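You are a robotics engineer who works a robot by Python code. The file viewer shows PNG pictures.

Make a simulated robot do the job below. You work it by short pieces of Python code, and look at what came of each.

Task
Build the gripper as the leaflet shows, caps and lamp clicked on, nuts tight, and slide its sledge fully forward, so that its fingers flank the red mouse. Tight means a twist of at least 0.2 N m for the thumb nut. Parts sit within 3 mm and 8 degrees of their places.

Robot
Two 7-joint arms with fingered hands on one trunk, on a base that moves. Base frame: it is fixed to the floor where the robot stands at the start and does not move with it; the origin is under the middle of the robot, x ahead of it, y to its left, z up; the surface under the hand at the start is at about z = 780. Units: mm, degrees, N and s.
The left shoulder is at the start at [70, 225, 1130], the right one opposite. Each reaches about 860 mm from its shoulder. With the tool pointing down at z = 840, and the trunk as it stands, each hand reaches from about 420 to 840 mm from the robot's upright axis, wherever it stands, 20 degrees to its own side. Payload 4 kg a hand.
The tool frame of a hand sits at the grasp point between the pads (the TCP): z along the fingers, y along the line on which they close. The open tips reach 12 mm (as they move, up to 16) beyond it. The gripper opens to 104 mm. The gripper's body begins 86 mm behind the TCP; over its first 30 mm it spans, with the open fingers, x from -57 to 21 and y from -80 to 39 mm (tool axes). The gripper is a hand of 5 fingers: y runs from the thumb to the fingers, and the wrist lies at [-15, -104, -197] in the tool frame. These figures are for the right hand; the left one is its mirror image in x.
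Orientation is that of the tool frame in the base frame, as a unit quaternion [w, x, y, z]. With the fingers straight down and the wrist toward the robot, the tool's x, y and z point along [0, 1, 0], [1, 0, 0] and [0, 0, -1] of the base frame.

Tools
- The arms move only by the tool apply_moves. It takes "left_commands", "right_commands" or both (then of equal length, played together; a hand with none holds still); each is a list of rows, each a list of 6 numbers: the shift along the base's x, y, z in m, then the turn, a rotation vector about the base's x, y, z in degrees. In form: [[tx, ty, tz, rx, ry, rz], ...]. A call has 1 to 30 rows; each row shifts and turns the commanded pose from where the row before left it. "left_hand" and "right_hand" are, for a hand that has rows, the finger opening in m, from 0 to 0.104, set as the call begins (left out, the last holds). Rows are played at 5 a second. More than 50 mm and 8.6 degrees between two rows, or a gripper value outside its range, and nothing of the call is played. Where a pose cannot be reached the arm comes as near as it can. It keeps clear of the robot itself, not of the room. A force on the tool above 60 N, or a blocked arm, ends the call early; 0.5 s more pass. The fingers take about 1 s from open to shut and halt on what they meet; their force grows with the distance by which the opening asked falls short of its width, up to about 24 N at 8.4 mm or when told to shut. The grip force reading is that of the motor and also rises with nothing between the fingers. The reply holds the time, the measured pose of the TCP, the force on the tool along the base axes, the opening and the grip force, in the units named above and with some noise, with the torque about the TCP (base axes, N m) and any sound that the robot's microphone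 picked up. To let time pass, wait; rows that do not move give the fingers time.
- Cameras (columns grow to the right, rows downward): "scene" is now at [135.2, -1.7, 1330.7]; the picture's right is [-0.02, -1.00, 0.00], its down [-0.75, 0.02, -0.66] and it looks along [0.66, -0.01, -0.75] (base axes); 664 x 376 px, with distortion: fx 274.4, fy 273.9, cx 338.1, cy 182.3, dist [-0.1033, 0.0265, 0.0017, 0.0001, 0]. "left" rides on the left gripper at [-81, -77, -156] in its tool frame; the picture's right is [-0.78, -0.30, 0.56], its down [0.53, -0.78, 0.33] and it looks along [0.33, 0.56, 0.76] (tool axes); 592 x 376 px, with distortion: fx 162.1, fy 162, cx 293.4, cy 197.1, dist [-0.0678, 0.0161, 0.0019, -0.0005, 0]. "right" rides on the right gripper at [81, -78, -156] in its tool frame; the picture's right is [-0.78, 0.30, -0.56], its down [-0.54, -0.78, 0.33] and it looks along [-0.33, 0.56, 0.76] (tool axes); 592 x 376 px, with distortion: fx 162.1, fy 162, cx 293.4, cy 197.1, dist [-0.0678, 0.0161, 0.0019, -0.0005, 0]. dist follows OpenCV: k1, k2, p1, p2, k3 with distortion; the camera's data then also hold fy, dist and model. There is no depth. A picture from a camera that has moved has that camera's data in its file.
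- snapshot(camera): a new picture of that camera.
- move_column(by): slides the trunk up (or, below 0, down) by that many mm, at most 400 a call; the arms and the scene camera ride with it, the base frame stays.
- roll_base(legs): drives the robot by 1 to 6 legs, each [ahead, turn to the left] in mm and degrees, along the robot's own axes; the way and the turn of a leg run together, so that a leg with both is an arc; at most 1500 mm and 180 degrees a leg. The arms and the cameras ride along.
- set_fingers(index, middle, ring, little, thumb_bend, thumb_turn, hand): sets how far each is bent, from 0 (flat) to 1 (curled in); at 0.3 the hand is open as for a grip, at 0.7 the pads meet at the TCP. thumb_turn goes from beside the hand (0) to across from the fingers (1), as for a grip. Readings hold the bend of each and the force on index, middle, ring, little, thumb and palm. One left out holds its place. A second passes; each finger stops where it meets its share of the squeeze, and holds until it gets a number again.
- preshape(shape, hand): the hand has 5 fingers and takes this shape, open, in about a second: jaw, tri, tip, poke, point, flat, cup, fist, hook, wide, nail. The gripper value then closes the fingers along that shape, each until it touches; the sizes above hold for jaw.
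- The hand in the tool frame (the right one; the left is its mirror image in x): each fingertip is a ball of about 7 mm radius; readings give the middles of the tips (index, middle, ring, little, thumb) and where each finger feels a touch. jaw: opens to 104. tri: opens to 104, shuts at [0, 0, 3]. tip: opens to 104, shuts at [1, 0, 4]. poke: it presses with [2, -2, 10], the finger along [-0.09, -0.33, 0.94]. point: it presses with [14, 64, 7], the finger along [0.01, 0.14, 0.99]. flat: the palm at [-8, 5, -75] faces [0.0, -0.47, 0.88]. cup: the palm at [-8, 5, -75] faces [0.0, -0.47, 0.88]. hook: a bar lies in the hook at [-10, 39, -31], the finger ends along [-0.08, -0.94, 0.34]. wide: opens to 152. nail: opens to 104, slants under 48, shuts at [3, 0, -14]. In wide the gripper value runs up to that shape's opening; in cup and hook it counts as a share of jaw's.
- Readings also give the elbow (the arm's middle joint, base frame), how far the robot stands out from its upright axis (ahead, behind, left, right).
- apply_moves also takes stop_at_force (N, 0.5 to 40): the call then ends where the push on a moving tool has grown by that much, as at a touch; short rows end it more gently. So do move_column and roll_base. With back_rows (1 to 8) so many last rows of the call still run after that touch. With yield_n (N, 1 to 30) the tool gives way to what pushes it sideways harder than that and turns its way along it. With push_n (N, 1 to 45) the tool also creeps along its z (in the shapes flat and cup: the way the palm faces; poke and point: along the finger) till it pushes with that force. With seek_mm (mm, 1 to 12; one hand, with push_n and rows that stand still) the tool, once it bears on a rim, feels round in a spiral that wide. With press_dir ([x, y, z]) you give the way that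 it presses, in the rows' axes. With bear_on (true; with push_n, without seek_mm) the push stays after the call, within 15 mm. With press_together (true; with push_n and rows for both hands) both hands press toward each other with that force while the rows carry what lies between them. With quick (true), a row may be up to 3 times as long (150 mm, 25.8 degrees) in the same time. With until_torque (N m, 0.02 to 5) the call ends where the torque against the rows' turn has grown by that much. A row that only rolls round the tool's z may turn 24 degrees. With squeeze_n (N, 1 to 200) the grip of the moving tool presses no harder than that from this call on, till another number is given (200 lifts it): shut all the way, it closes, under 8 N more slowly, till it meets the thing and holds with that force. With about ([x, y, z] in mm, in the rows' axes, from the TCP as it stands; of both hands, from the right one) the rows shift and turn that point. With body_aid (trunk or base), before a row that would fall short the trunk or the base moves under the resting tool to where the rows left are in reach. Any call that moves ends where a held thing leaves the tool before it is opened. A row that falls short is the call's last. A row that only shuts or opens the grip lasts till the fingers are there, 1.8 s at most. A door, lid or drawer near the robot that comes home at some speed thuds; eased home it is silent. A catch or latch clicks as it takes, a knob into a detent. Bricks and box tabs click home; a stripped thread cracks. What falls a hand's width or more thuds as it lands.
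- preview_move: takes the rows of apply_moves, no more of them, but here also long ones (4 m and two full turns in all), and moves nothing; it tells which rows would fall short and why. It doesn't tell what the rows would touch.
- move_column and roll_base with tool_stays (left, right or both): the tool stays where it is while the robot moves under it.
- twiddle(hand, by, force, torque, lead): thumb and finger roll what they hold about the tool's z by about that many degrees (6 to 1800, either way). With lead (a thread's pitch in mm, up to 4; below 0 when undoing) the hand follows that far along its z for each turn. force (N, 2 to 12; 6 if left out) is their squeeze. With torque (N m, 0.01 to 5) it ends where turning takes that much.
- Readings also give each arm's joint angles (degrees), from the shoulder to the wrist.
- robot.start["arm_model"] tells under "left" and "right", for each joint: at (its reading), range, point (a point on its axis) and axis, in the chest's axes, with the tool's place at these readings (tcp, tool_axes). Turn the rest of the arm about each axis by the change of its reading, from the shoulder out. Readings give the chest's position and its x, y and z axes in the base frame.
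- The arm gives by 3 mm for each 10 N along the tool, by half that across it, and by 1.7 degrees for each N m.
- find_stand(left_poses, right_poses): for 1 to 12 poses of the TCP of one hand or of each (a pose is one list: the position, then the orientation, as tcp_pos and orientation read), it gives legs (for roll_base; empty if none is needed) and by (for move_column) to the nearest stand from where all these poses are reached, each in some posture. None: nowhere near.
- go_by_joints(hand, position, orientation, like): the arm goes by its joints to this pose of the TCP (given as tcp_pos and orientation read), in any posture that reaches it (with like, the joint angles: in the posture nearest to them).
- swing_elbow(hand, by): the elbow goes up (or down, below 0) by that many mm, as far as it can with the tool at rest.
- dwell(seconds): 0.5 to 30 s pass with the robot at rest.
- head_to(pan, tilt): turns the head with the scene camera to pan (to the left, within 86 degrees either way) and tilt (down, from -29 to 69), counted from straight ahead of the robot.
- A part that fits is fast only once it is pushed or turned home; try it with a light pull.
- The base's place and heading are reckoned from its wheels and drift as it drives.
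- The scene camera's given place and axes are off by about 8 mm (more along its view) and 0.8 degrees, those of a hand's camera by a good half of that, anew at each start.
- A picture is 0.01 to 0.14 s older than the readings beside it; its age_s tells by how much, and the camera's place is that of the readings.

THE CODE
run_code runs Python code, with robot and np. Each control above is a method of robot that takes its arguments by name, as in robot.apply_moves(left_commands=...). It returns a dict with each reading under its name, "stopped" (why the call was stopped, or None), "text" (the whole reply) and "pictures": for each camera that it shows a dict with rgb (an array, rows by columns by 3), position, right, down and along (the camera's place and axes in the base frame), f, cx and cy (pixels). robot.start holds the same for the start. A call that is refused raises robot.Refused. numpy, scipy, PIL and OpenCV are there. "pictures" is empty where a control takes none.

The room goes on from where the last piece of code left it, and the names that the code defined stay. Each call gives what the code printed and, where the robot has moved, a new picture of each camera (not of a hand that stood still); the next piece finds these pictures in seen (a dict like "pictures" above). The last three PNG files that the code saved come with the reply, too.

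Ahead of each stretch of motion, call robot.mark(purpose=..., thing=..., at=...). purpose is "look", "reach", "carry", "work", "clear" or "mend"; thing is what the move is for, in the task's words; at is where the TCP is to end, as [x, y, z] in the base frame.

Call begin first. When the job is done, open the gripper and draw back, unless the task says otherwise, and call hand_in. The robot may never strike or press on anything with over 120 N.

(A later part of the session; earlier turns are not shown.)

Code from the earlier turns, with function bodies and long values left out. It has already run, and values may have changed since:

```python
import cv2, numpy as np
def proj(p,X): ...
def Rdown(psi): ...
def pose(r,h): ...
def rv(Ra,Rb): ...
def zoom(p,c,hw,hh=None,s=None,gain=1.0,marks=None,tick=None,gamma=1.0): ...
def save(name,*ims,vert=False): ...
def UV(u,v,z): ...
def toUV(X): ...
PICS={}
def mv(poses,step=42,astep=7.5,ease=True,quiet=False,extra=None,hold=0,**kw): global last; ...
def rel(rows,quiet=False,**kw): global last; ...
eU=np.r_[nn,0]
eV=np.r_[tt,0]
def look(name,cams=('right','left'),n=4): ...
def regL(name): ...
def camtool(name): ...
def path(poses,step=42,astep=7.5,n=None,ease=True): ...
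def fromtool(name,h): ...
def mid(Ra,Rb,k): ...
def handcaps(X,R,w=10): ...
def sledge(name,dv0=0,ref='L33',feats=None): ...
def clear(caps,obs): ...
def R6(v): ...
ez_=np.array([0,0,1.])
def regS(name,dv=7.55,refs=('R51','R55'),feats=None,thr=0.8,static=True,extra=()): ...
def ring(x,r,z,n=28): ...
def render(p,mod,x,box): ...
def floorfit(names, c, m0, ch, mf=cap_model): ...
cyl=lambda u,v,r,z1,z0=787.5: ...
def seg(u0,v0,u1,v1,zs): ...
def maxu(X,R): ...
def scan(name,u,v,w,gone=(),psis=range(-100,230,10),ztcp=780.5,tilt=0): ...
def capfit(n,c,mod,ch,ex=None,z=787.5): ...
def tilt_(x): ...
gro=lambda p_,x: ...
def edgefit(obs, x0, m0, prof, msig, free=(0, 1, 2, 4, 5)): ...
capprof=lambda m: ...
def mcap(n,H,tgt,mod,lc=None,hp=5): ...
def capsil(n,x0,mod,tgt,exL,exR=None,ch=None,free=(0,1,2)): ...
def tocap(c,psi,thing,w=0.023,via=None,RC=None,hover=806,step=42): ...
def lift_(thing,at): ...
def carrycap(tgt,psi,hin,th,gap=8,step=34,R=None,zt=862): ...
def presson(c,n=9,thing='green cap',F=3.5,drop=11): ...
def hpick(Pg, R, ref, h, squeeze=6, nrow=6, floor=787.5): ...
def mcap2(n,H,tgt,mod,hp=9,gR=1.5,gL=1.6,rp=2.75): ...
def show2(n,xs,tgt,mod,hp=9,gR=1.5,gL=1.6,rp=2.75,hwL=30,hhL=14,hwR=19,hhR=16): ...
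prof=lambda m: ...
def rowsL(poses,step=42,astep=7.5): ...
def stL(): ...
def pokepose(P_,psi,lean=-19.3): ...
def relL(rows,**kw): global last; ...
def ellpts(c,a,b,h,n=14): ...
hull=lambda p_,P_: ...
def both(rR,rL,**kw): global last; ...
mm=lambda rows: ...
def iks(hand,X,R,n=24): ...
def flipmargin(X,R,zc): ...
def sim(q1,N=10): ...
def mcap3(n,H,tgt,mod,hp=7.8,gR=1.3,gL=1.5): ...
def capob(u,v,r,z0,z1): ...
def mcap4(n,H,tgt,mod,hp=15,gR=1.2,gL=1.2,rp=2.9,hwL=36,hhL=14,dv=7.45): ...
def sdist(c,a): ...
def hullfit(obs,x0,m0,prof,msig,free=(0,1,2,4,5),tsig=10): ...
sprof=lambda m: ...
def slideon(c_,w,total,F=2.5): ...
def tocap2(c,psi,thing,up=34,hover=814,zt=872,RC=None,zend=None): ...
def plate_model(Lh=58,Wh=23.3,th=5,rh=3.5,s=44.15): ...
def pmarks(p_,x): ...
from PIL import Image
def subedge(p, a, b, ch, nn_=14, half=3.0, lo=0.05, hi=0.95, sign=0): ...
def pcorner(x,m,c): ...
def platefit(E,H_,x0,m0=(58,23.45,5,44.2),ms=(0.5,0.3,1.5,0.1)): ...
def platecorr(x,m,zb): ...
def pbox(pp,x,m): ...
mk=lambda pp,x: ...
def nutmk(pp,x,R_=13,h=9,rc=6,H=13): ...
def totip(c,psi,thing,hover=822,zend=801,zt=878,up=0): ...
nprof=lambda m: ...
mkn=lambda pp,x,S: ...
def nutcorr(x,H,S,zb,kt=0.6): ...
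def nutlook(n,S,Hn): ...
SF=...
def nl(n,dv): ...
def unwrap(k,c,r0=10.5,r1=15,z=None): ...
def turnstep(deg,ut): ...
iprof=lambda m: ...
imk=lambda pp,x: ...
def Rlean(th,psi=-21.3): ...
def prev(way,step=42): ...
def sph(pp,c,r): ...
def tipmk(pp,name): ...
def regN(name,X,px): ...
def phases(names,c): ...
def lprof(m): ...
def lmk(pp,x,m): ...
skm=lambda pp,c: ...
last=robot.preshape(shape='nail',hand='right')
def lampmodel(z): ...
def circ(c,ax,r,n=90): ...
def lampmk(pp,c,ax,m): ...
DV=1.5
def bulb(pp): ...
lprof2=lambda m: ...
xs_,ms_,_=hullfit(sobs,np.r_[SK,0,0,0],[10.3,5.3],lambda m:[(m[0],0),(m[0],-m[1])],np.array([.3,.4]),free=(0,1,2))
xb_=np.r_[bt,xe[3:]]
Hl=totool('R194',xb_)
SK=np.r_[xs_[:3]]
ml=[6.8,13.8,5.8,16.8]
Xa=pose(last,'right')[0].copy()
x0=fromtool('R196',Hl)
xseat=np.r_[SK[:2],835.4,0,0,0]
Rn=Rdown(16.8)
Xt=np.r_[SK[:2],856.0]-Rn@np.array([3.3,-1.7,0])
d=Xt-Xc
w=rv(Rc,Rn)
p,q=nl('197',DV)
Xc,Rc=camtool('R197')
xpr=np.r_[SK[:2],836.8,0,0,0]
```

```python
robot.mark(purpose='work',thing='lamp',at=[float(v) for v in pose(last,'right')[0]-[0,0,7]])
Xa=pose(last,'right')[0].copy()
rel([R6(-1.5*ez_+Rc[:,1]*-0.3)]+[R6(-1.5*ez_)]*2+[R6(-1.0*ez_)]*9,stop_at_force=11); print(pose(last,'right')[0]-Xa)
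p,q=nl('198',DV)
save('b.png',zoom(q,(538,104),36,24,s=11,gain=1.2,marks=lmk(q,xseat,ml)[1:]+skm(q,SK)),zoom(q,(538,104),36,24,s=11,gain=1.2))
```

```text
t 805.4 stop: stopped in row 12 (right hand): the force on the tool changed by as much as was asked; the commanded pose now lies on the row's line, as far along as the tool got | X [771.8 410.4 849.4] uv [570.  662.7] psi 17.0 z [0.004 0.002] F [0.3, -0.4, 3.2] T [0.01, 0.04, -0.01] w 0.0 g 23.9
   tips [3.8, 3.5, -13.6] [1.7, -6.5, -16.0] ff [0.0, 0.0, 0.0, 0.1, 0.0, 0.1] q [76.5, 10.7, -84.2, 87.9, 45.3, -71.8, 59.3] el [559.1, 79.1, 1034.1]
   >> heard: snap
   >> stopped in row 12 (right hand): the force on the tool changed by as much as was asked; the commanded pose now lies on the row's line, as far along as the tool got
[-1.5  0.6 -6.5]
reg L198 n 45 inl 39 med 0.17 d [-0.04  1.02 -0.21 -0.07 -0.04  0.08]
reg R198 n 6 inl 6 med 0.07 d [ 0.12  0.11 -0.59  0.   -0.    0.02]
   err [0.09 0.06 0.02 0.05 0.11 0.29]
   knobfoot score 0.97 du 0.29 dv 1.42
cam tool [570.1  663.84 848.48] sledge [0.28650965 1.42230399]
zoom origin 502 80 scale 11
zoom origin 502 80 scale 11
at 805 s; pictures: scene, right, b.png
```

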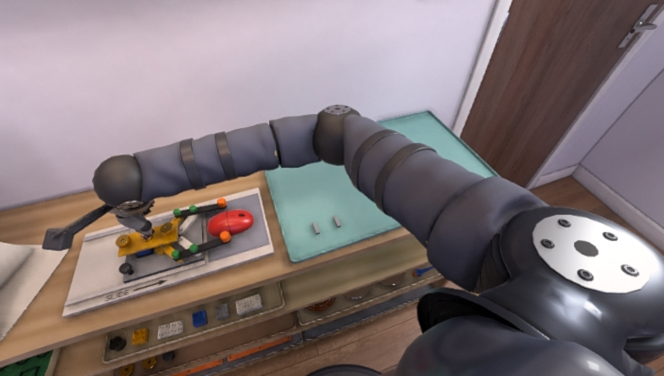

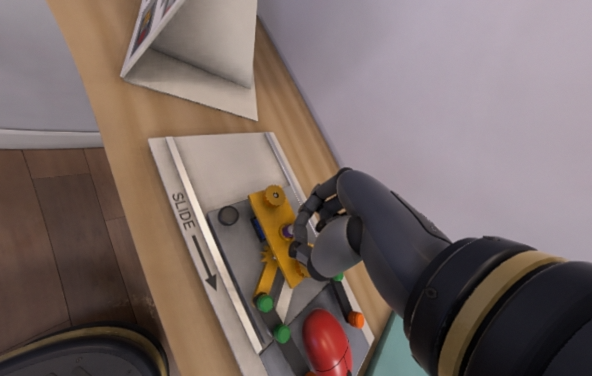

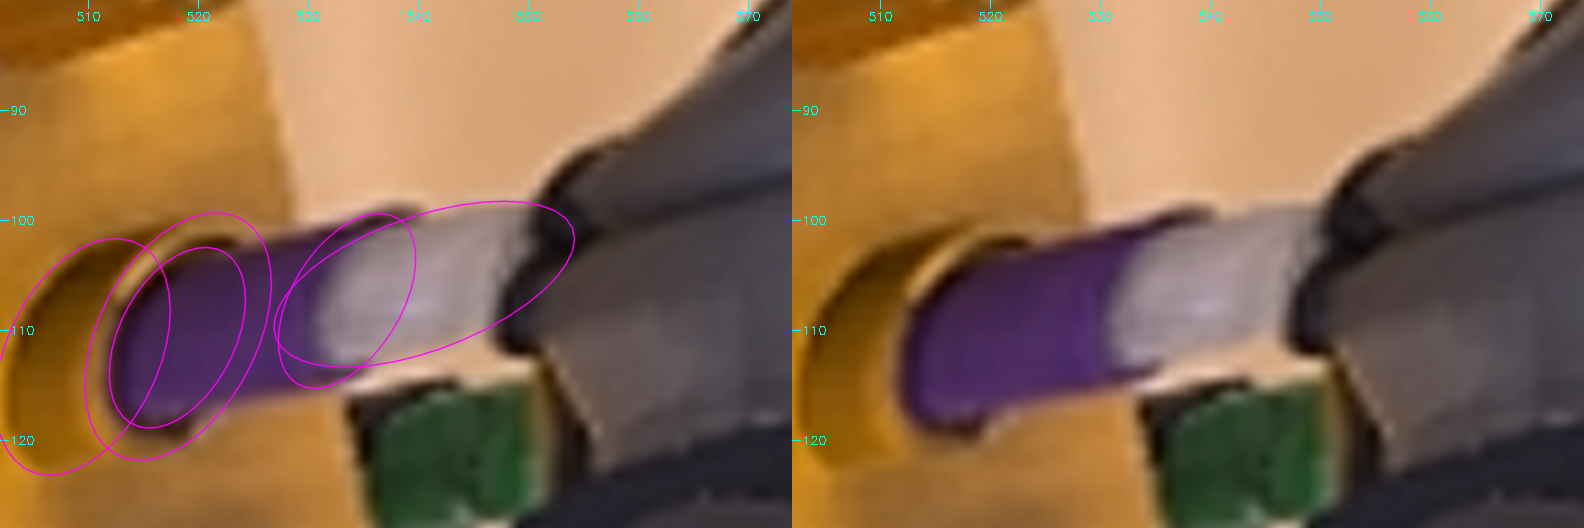

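```python
DV=1.4; KN=UV(516,707.6+DV,825.6)
def disc(u,v,z,R_,r): return [(UV(u,v,z)+a_*(np.cos(t)*eU+np.sin(t)*eV),r) for a_ in (0,R_-r) for t in np.arange(0,6.28,0.4)]
O2={'nR':disc(566.4,707.8+DV,845,13,4.7),'nF':disc(566.4,619.5+DV,845,13,4.7),'lamp':[(UV(566.1,664.5,z),6.8) for z in (843,848,852)],
    'plate':[(UV(u_,v_,832.7),2.6) for u_ in (545.3,555,565) for v_ in np.arange(608,721,4.)],'cap':[(UV(511,610+DV,z),6) for z in (820,829)],'arm':[(UV(u_,v_,810),5) for u_,v_ in ((513,612),(525,622),(535,632),(535,645),(540,655))]}
for lean in (0,14):
    Rk=Rlean(lean,60); Xk=KN-Rk@np.array([2.2,2.0,-14.2])
    print(lean,clear(handcaps(Xk,Rk,34),O2),clear(handcaps(Xk-eV*7,Rk,34),O2))
X0,R0c=pose(last,'right')
way=[(X0+[0,0,10],R0c),(X0+[0,0,19]+(Xk-X0)*[0.15,0.15,0],mid(R0c,Rk,0.15)),(np.r_[(X0+(Xk-X0)*0.75)[:2],866],mid(R0c,Rk,0.8)),(Xk+[0,0,36],Rk),(Xk+[0,0,18],Rk)]
prev(way+[(Xk,Rk),(Xk-eV*8,Rk)])
ps=path([pose(last,'right')]+way); print([min(v[0] for v in clear(handcaps(X,R,34),O2).values()) for X,R in ps])
```

```text
0 {'nR': (np.float64(1.8), 13), 'nF': (np.float64(43.0), 5), 'lamp': (np.float64(26.2), 12), 'plate': (np.float64(9.1), 10), 'cap': (np.float64(31.4), 4), 'arm': (np.float64(21.4), 4)} {'nR': (np.float64(2.5), 13), 'nF': (np.float64(39.4), 5), 'lamp': (np.float64(20.6), 12), 'plate': (np.float64(9.2), 10), 'cap': (np.float64(24.5), 4), 'arm': (np.float64(19.3), 4)}
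14 {'nR': (np.float64(12.1), 10), 'nF': (np.float64(49.3), 4), 'lamp': (np.float64(35.2), 13), 'plate': (np.float64(15.8), 7), 'cap': (np.float64(31.7), 4), 'arm': (np.float64(22.2), 4)} {'nR': (np.float64(12.5), 10), 'nF': (np.float64(45.8), 4), 'lamp': (np.float64(29.2), 13), 'plate': (np.float64(15.9), 7), 'cap': (np.float64(24.8), 4), 'arm': (np.float64(20.1), 4)}
10 every row is in reach
right fingertips at the last pose, as now bent (base frame): [[734.0, 467.0, 823.0], [733.0, 462.0, 870.0], [744.0, 453.0, 880.0], [752.0, 447.0, 889.0], [731.0, 459.0, 826.0]]
[np.float64(11.1), np.float64(19.5), np.float64(25.2), np.float64(25.9), np.float64(25.4), np.float64(26.7), np.float64(31.4), np.float64(33.2), np.float64(24.1), np.float64(21.1)]
at 805 s; pictures: scene
```

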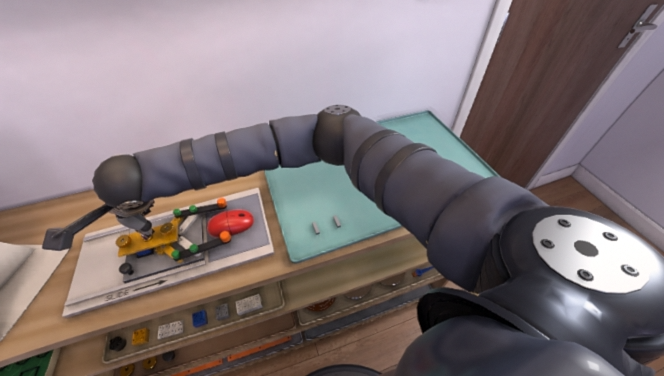

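```python
robot.mark(purpose='reach',thing='sledge',at=[float(v) for v in Xk])
rel([R6(ez_*3),R6(ez_*7)],quiet=True)
mv(way[1:],right_hand=0.036)
p,q=nl('199',DV); Xc,Rc=camtool('R199'); print('knob in tool',Rc.T@(KN-Xc))
km=lambda pp:[np.vstack([a,a[:1]]) for a in [proj(pp,ring(np.r_[KN[:2],830.6,0,0,0],11,z,40)) for z in (0,-10)]]
save('a.png',zoom(p,(294,229),30,30,s=11,gain=1.3,marks=km(p)+tipmk(p,'R199')),zoom(q,(470,105),56,46,s=7,gain=1.2,marks=km(q)+tipmk(q,'R199')))
save('b.png',zoom(q,(538,104),36,24,s=11,gain=1.2,marks=lmk(q,xseat,ml)[1:]+skm(q,SK)))
```

```text
t 808.4 stop: None | X [741.8 469.  829.7] uv [520.8 706.4] psi 60.0 z [ 0.211 -0.124] F [-0.3, -0.3, 0.9] T [0.02, -0.02, 0.01] w 35.5 g 0.2
   tips [2.4, 25.6, -14.2] [0.8, -25.9, -15.0] ff [0.0, 0.0, 0.1, 0.1, 0.0, 0.0] q [78.4, 6.5, -90.3, 86.8, 53.4, -56.4, 19.5] el [565.6, 102.2, 1043.0]
reg L199 n 40 inl 37 med 0.14 d [-0.03  1.   -0.2  -0.06 -0.04  0.08]
reg R199 n 6 inl 6 med 0.09 d [ 0.3  -0.82 -0.81 -0.05  0.01 -0.01]
   err [0.18 0.04 0.03 0.11 0.06 0.23]
   knobfoot score 0.98 du 0.15 dv 1.63
cam tool [519.81 707.45 830.26] sledge [0.14683176 1.6329187 ]
knob in tool [5.01321355 0.95775944 3.54913049]
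zoom origin 264 199 scale 11
zoom origin 414 59 scale 7
zoom origin 502 80 scale 11
at 808 s; pictures: scene, right, a.png, b.png
```

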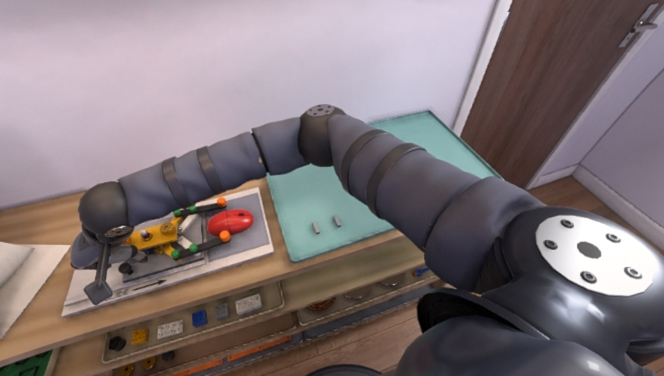

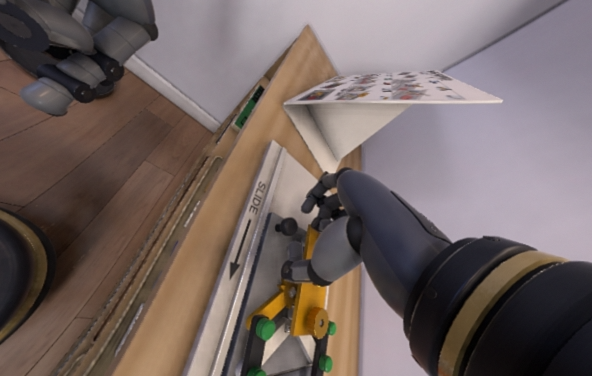

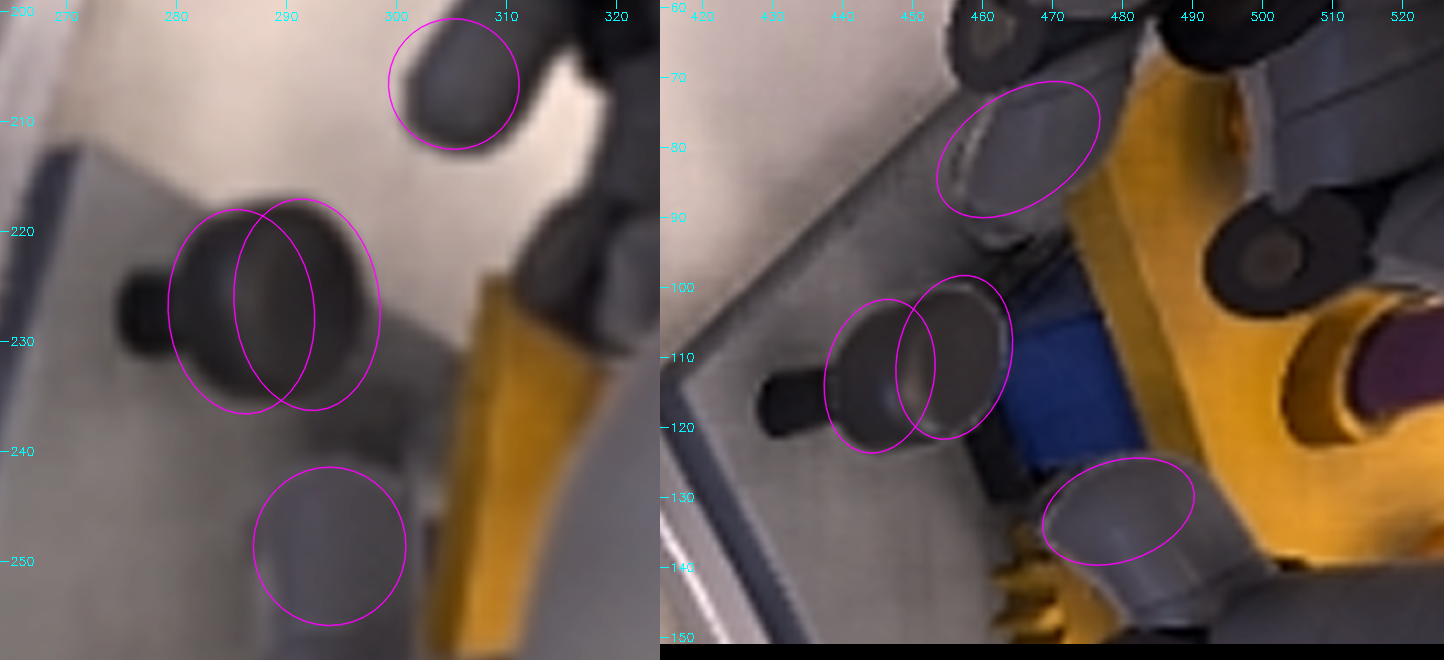

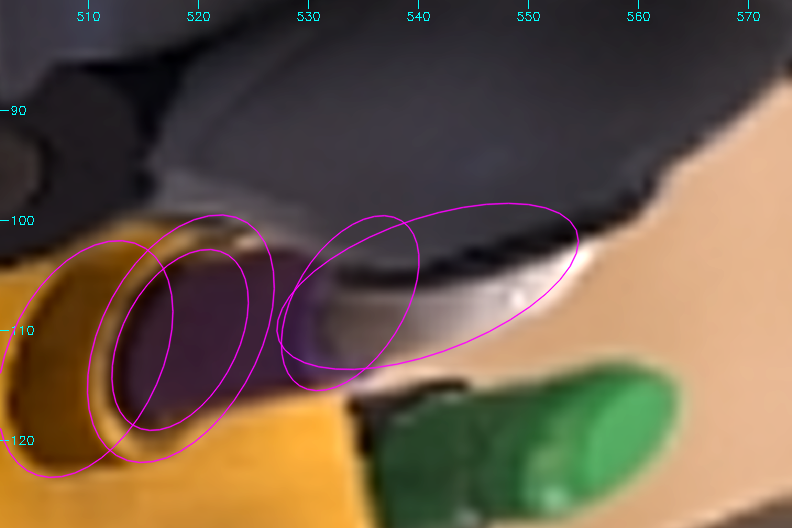

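```python
ti=Xc+Rc@np.array([2.4,25.6,-14.2]); d=UV(515.8,709.2+11+7+3.5,825.0)-ti; print(toUV(ti),d@eU,d@eV,d[2])
dl=d*[1,1,0]*0.85; da=d*[0,0,1]
rel([R6(dl*a+da*b) for a,b in ((0.5,0.2),(0.35,0.3),(0.15,0.25),(0,0.17),(0,0.08))],stop_at_force=2.5)
assert not last['stopped']
robot.mark(purpose='work',thing='sledge',at=[float(v) for v in pose(last,'right')[0]-eV*7])
rel([R6(-eV*2.0)]*3+[R6(-eV*1.2)]*6,stop_at_force=9)
p,q=nl('200',0)
save('a.png',zoom(p,(294,229),30,30,s=11,gain=1.3,marks=km(p)+tipmk(p,'R200')),zoom(q,(470,105),56,46,s=7,gain=1.2))
```

```text
[518.02588668 733.66485453 843.39441689] -2.2258866843341227 -2.9648545278568386 -18.394416887845978
t 809.7 stop: None | X [740.1 467.  813.3] uv [519.9 703.9] psi 60.0 z [ 0.21  -0.122] F [0.8, -0.4, 0.5] T [-0.02, 0.02, -0.07] w 35.5 g 0.0
   tips [2.4, 25.6, -14.2] [0.8, -25.9, -15.0] ff [0.0, 0.0, 0.1, 0.0, 0.1, 0.0] q [76.5, 6.9, -91.2, 86.7, 51.3, -55.2, 20.2] el [563.2, 96.8, 1030.7]
t 812.0 stop: None | X [736.2 460.1 813.2] uv [518.8 696.1] psi 60.1 z [ 0.212 -0.122] F [3.5, 7.4, 0.8] T [-0.06, 0.03, 0.0] w 38.2 g 0.1
   tips [0.6, 28.7, -13.1] [0.8, -25.9, -15.0] ff [7.3, 0.1, 0.1, 0.0, 0.0, 0.0] q [76.7, 8.8, -91.9, 89.1, 50.9, -54.9, 21.0] el [560.2, 86.2, 1033.5]
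   >> right_touch: [[1.1, 23.4, -13.1], -, -, -, -]
reg L200 n 44 inl 38 med 0.17 d [-1.62 -0.31 -0.03  0.06 -0.04  0.09]
reg R200 n 6 inl 6 med 0.10 d [ 0.61 -0.62 -0.84 -0.04  0.01 -0.01]
   err [0.12 0.05 0.07 0.24 0.03 0.3 ]
   knobfoot score 0.95 du 0.82 dv -0.13
cam tool [517.99 694.49 812.45] sledge [ 0.81561315 -0.12692405]
zoom origin 264 199 scale 11
zoom origin 414 59 scale 7
at 812 s; pictures: scene, right, a.png
```

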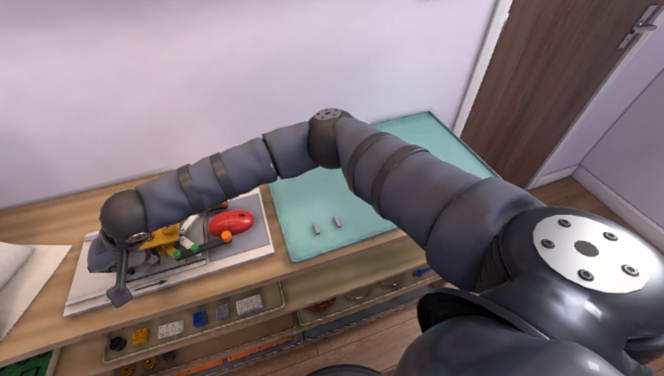

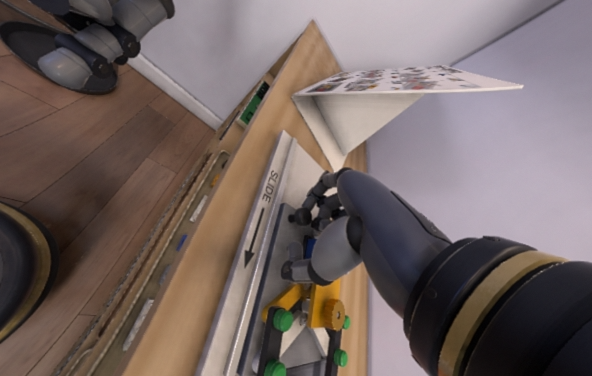

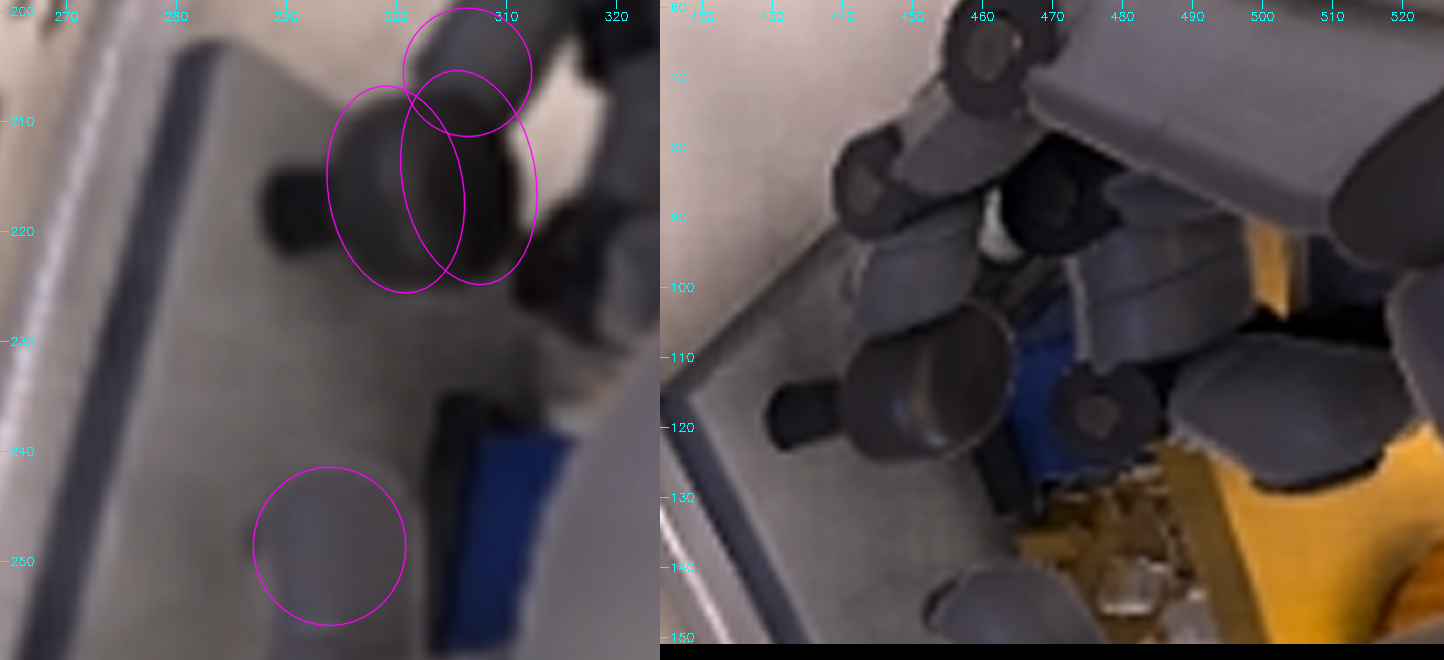

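```python
X0,R0c=pose(last,'right'); Rz_=Rdown(55); Xz=UV(520,640,915)
robot.mark(purpose='clear',thing='sledge',at=[float(v) for v in Xz])
mv([(X0+eV*9+[0,0,1],R0c),(X0+eV*10+[0,0,16],R0c),(X0+eV*8+[0,0,45],R0c),(np.r_[(X0*0.7+Xz*0.3)[:2],892],mid(R0c,Rz_,0.5)),(Xz,Rz_)],step=30)
p,q,s=look('201',('right','left','scene'),n=8); q=regL('L201'); p=regS('R201',0.0)
print(sledge('L201',0,feats={k:SF[k] for k in ('knobfoot','knob')}))
Image.fromarray(q['rgb'][:290,380:]).resize((848,1160),Image.LANCZOS).save('a.png')
Image.fromarray(p['rgb'][120:376,170:370]).resize((1000,1280),Image.LANCZOS).save('b.png')
Image.fromarray(s['rgb'][170:330,50:290]).resize((1200,800),Image.LANCZOS).save('c.png')
```

```text
t 813.8 stop: None | X [716.  402.  912.5] uv [521.1 634.6] psi 54.6 z [-0.004  0.001] F [0.6, -0.7, 0.2] T [-0.01, 0.01, 0.01] w 35.4 g 0.0
   tips [2.2, 25.0, -13.5] [0.8, -25.9, -15.0] ff [0.0, 0.0, 0.0, 0.0, 0.0, 0.0] q [82.5, 20.3, -80.7, 97.3, 72.6, -62.1, 19.0] el [553.0, 22.7, 1072.6]
reg L201 n 45 inl 42 med 0.12 d [-0.77  0.05  0.84 -0.01 -0.05  0.14]
reg R201 n 5 inl 5 med 0.08 d [ 0.25 -0.12 -0.   -0.01 -0.01 -0.01]
   err [0.14 0.04 0.22 0.08 0.06]
   knobfoot score 0.99 du 0.28 dv -0.17
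   knob score 0.79 du -0.73 dv 0.52
[ 0.28126094 -0.17324262]
at 814 s; pictures: scene, right, a.png, b.png, c.png
```

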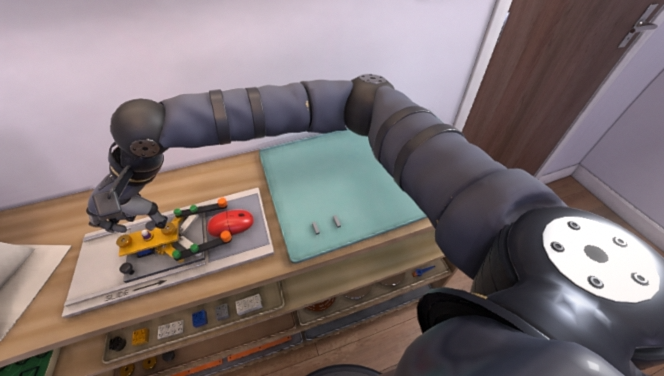

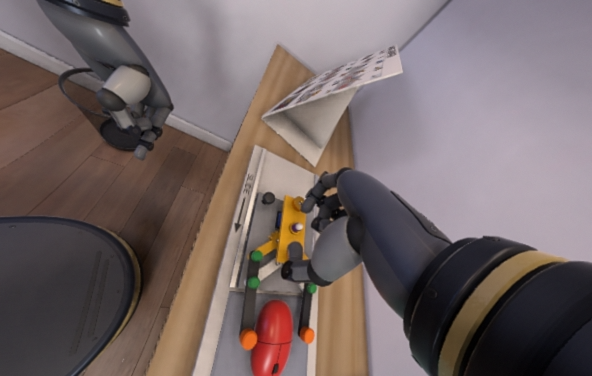

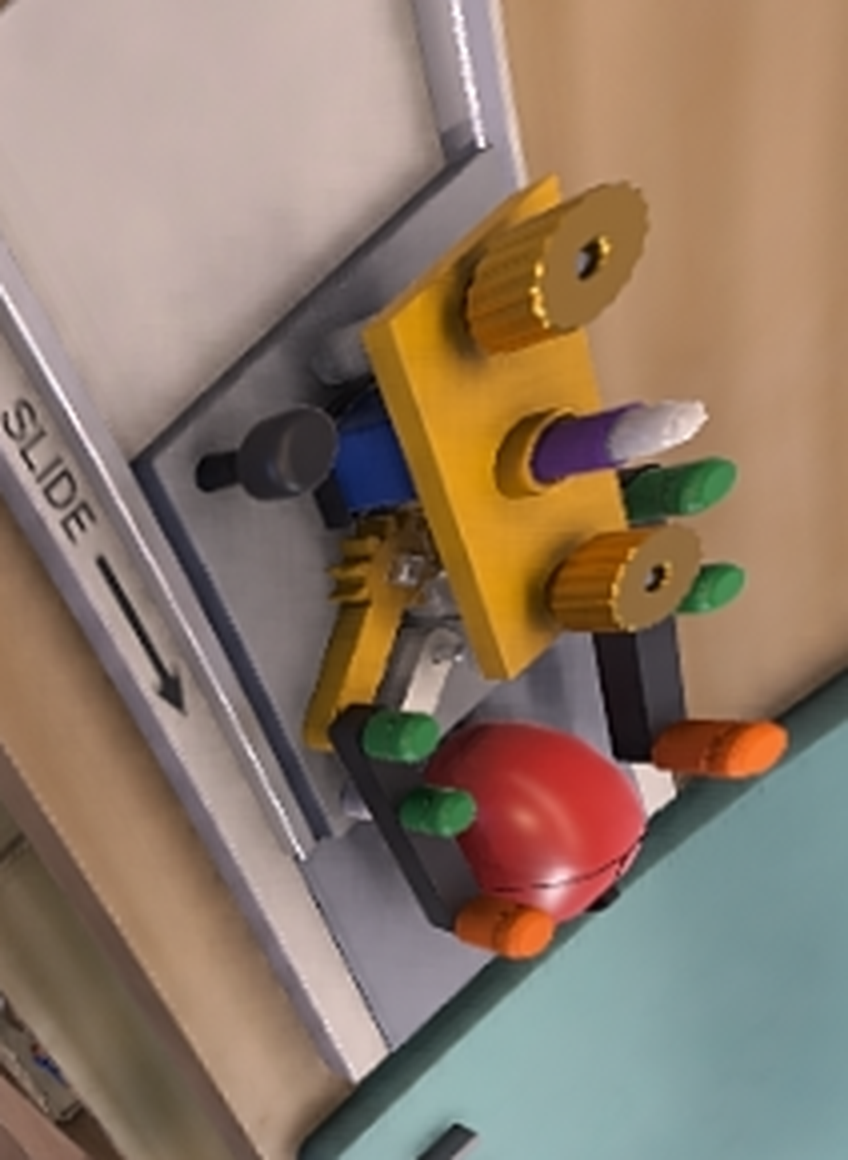

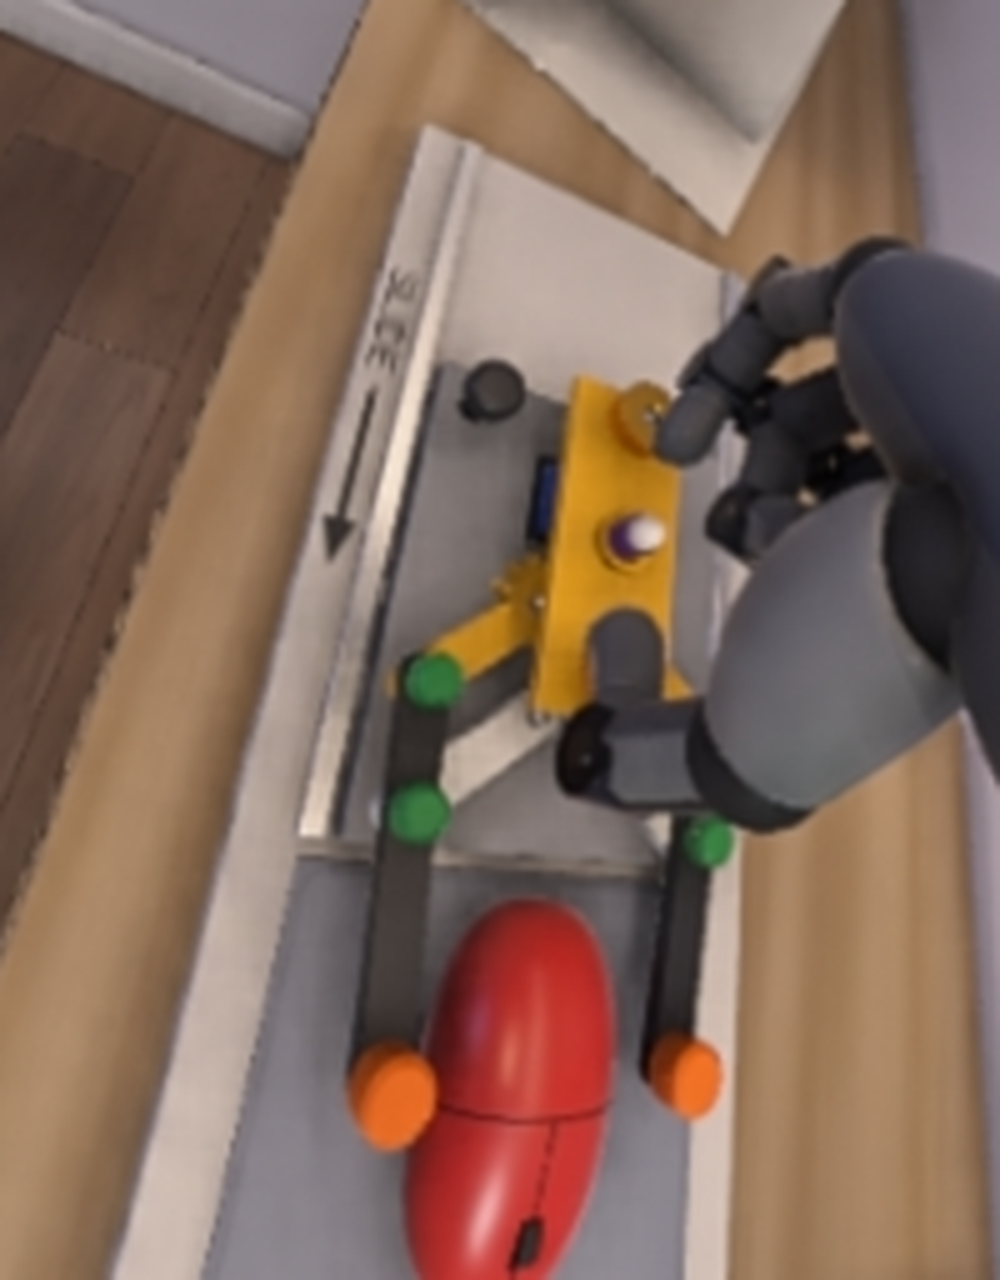

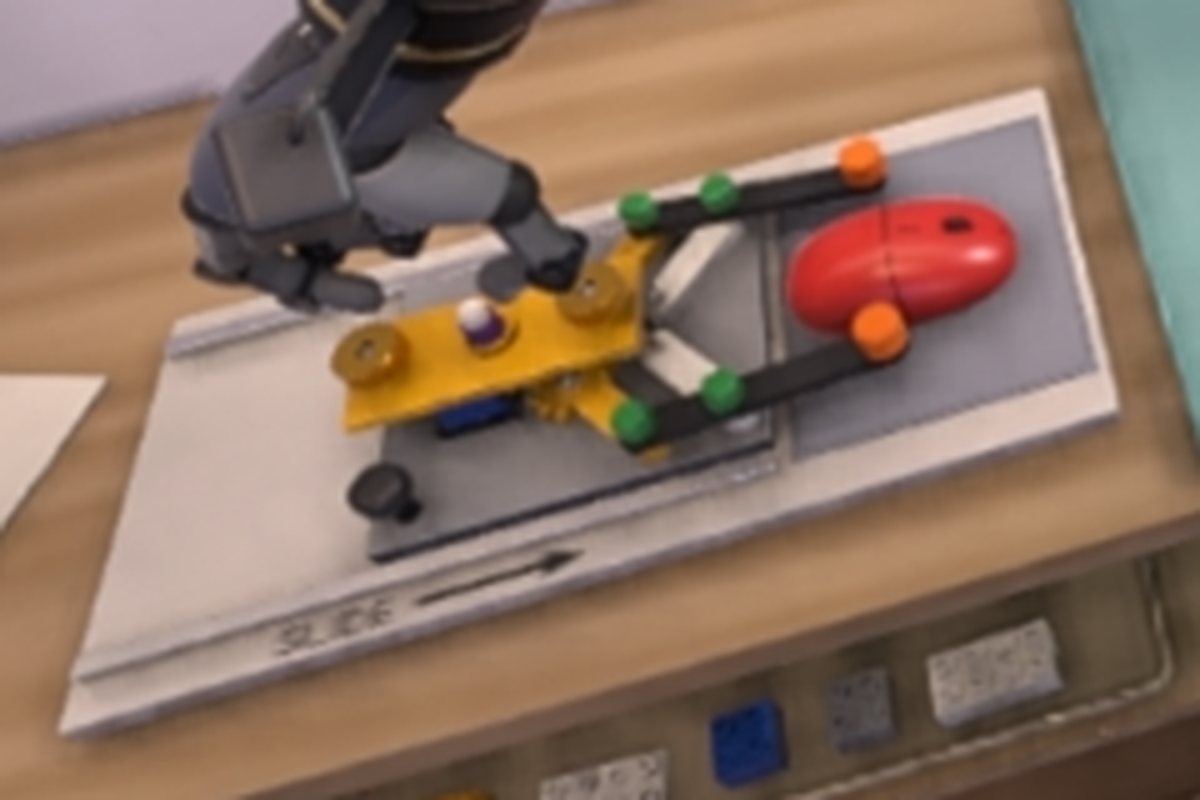

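```python
cp={'gNl':(514.3,574.1,834.5,6.3),'gNg':(511,610,834.5,6.3),'gFl':(617,574.3,834.5,6.3),'gFg':(620,610.3,834.5,6.3),'oN':(520,510.6,837,8.5),'oF':(613,511.6,837,8.5),'nR':(566.4,707.7,849.7,12.8),'nF':(566.4,619.5,849.7,12.8)}
cm_=lambda pp:[np.vstack([a,a[:1]]) for a in [proj(pp,ring(np.r_[UV(*v[:3]),0,0,0],v[3],0,30)) for v in cp.values()]]+lmk(pp,np.r_[UV(566.2,663.0,835.4),0,0,0],ml)[1:]
save('a.png',zoom(q,(525,150),60,105,s=6,gain=1.15,marks=cm_(q)),zoom(p,(280,275),50,85,s=7,gain=1.15,marks=cm_(p)))
# the leaflet once more, from the best stored picture
print([ (k,PICS[k]['cam']) for k in list(PICS)[:12]])
```

```text
zoom origin 465 45 scale 6
zoom origin 230 190 scale 7
[('S0', 'scene'), ('L0', 'left'), ('R0', 'right'), ('S0b', 'scene'), ('S1', 'scene'), ('L1a', 'left'), ('R1', 'right'), ('L1', 'left'), ('S2', 'scene'), ('R2', 'right'), ('L2', 'left'), ('R3', 'right')]
at 814 s; pictures: a.png
```

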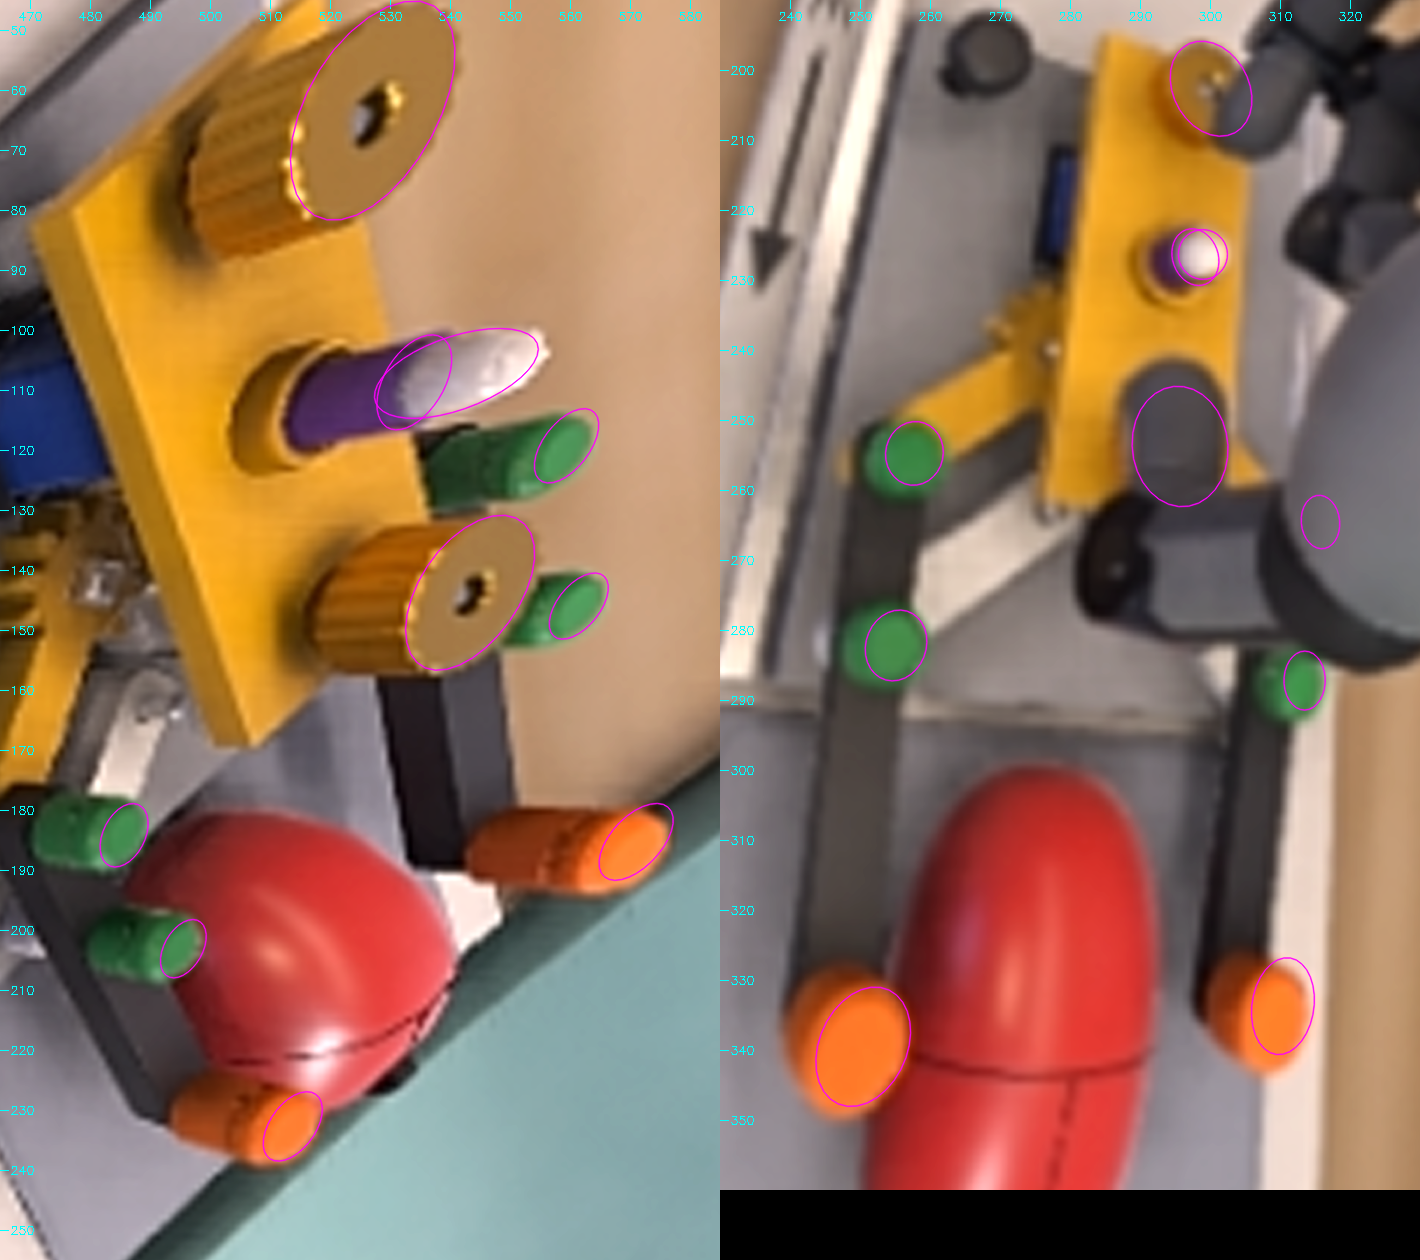

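```python
import inspect
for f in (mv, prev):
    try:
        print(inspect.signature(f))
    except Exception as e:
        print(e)
try:
    print(pose(last,'right'))
except Exception as e:
    print('err',e)
way=[(UV(440,560,960),Rdown(40))]
print(way[0][0])
try:
    print(prev(way))
except Exception as e:
    print('err',e)
s=robot.snapshot(camera='scene')
from PIL import Image
im=s['pictures']['scene']['rgb']
Image.fromarray(im).resize((im.shape[1]*2,im.shape[0]*2),Image.LANCZOS).save('final_scene0.png')
```

```text
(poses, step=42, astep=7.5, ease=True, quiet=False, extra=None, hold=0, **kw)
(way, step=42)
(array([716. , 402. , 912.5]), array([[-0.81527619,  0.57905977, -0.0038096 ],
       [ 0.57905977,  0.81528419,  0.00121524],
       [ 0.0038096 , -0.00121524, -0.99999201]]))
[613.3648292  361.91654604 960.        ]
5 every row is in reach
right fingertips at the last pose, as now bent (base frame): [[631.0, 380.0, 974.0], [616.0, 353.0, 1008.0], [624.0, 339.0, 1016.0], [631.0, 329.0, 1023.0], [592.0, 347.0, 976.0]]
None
at 814 s; pictures: scene, final_scene0.png
```

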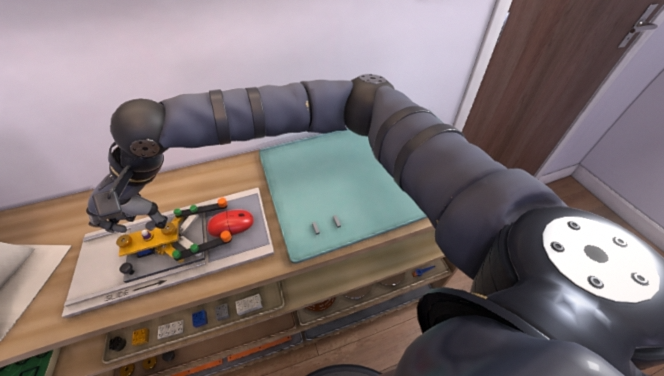

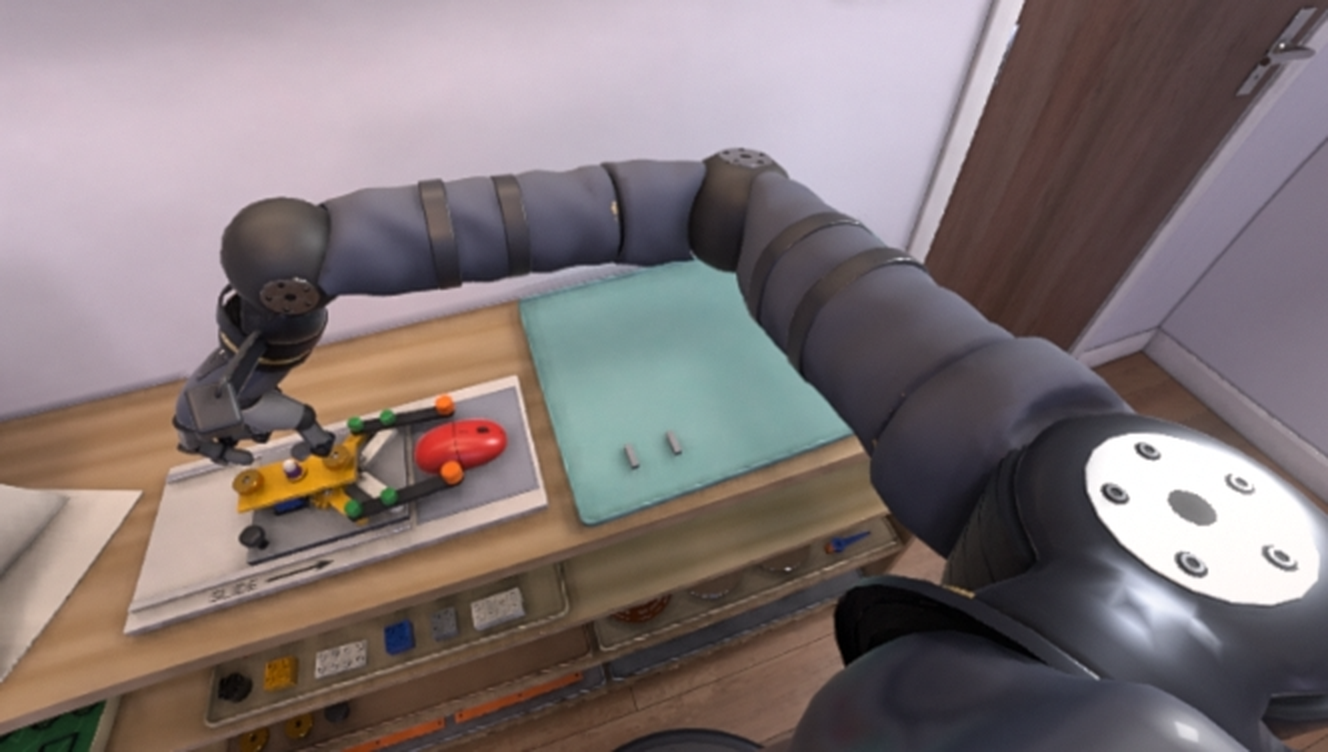

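```python
p=UV(440,560,960)
robot.mark(purpose='clear',thing='the built gripper',at=[float(x) for x in p])
r=mv([(p,Rdown(40))],right_hand=0.1)
s=robot.snapshot(camera='scene')
im=s['pictures']['scene']['rgb']
Image.fromarray(im[150:340,40:380]).resize((340*4,190*4),Image.LANCZOS).save('final_scene1.png')
```

```text
t 815.1 stop: None | X [613.1 362.8 962. ] uv [439.4 560.7] psi 40.0 z [ 0.004 -0.002] F [0.0, -0.4, 0.1] T [0.0, 0.02, 0.01] w 92.6 g 0.1
   tips [0.2, 56.2, 3.1] [0.1, -57.4, 2.4] ff [0.0, 0.0, 0.0, 0.1, 0.0, 0.0] q [88.4, 28.8, -78.2, 124.9, 65.7, -76.9, 52.8] el [532.4, -21.5, 1100.7]
at 816 s; pictures: scene, right, final_scene1.png
```

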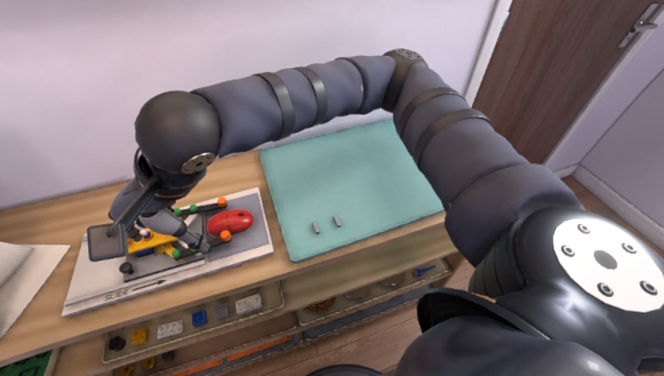

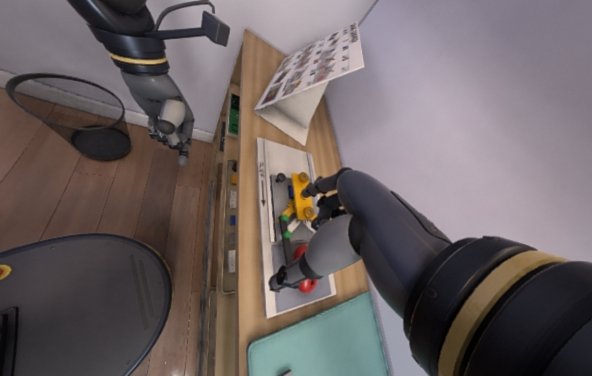

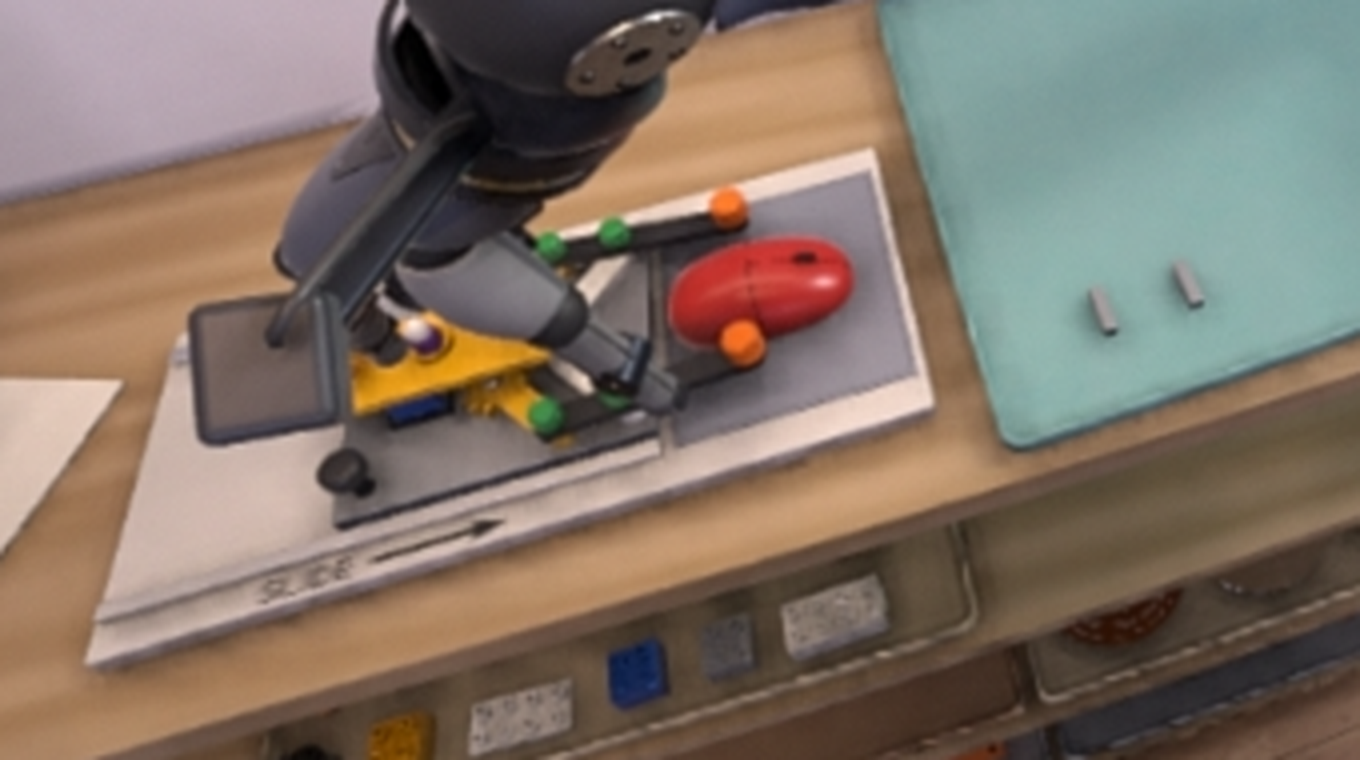

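Request:
hand_in()

```text
Handed in.
```

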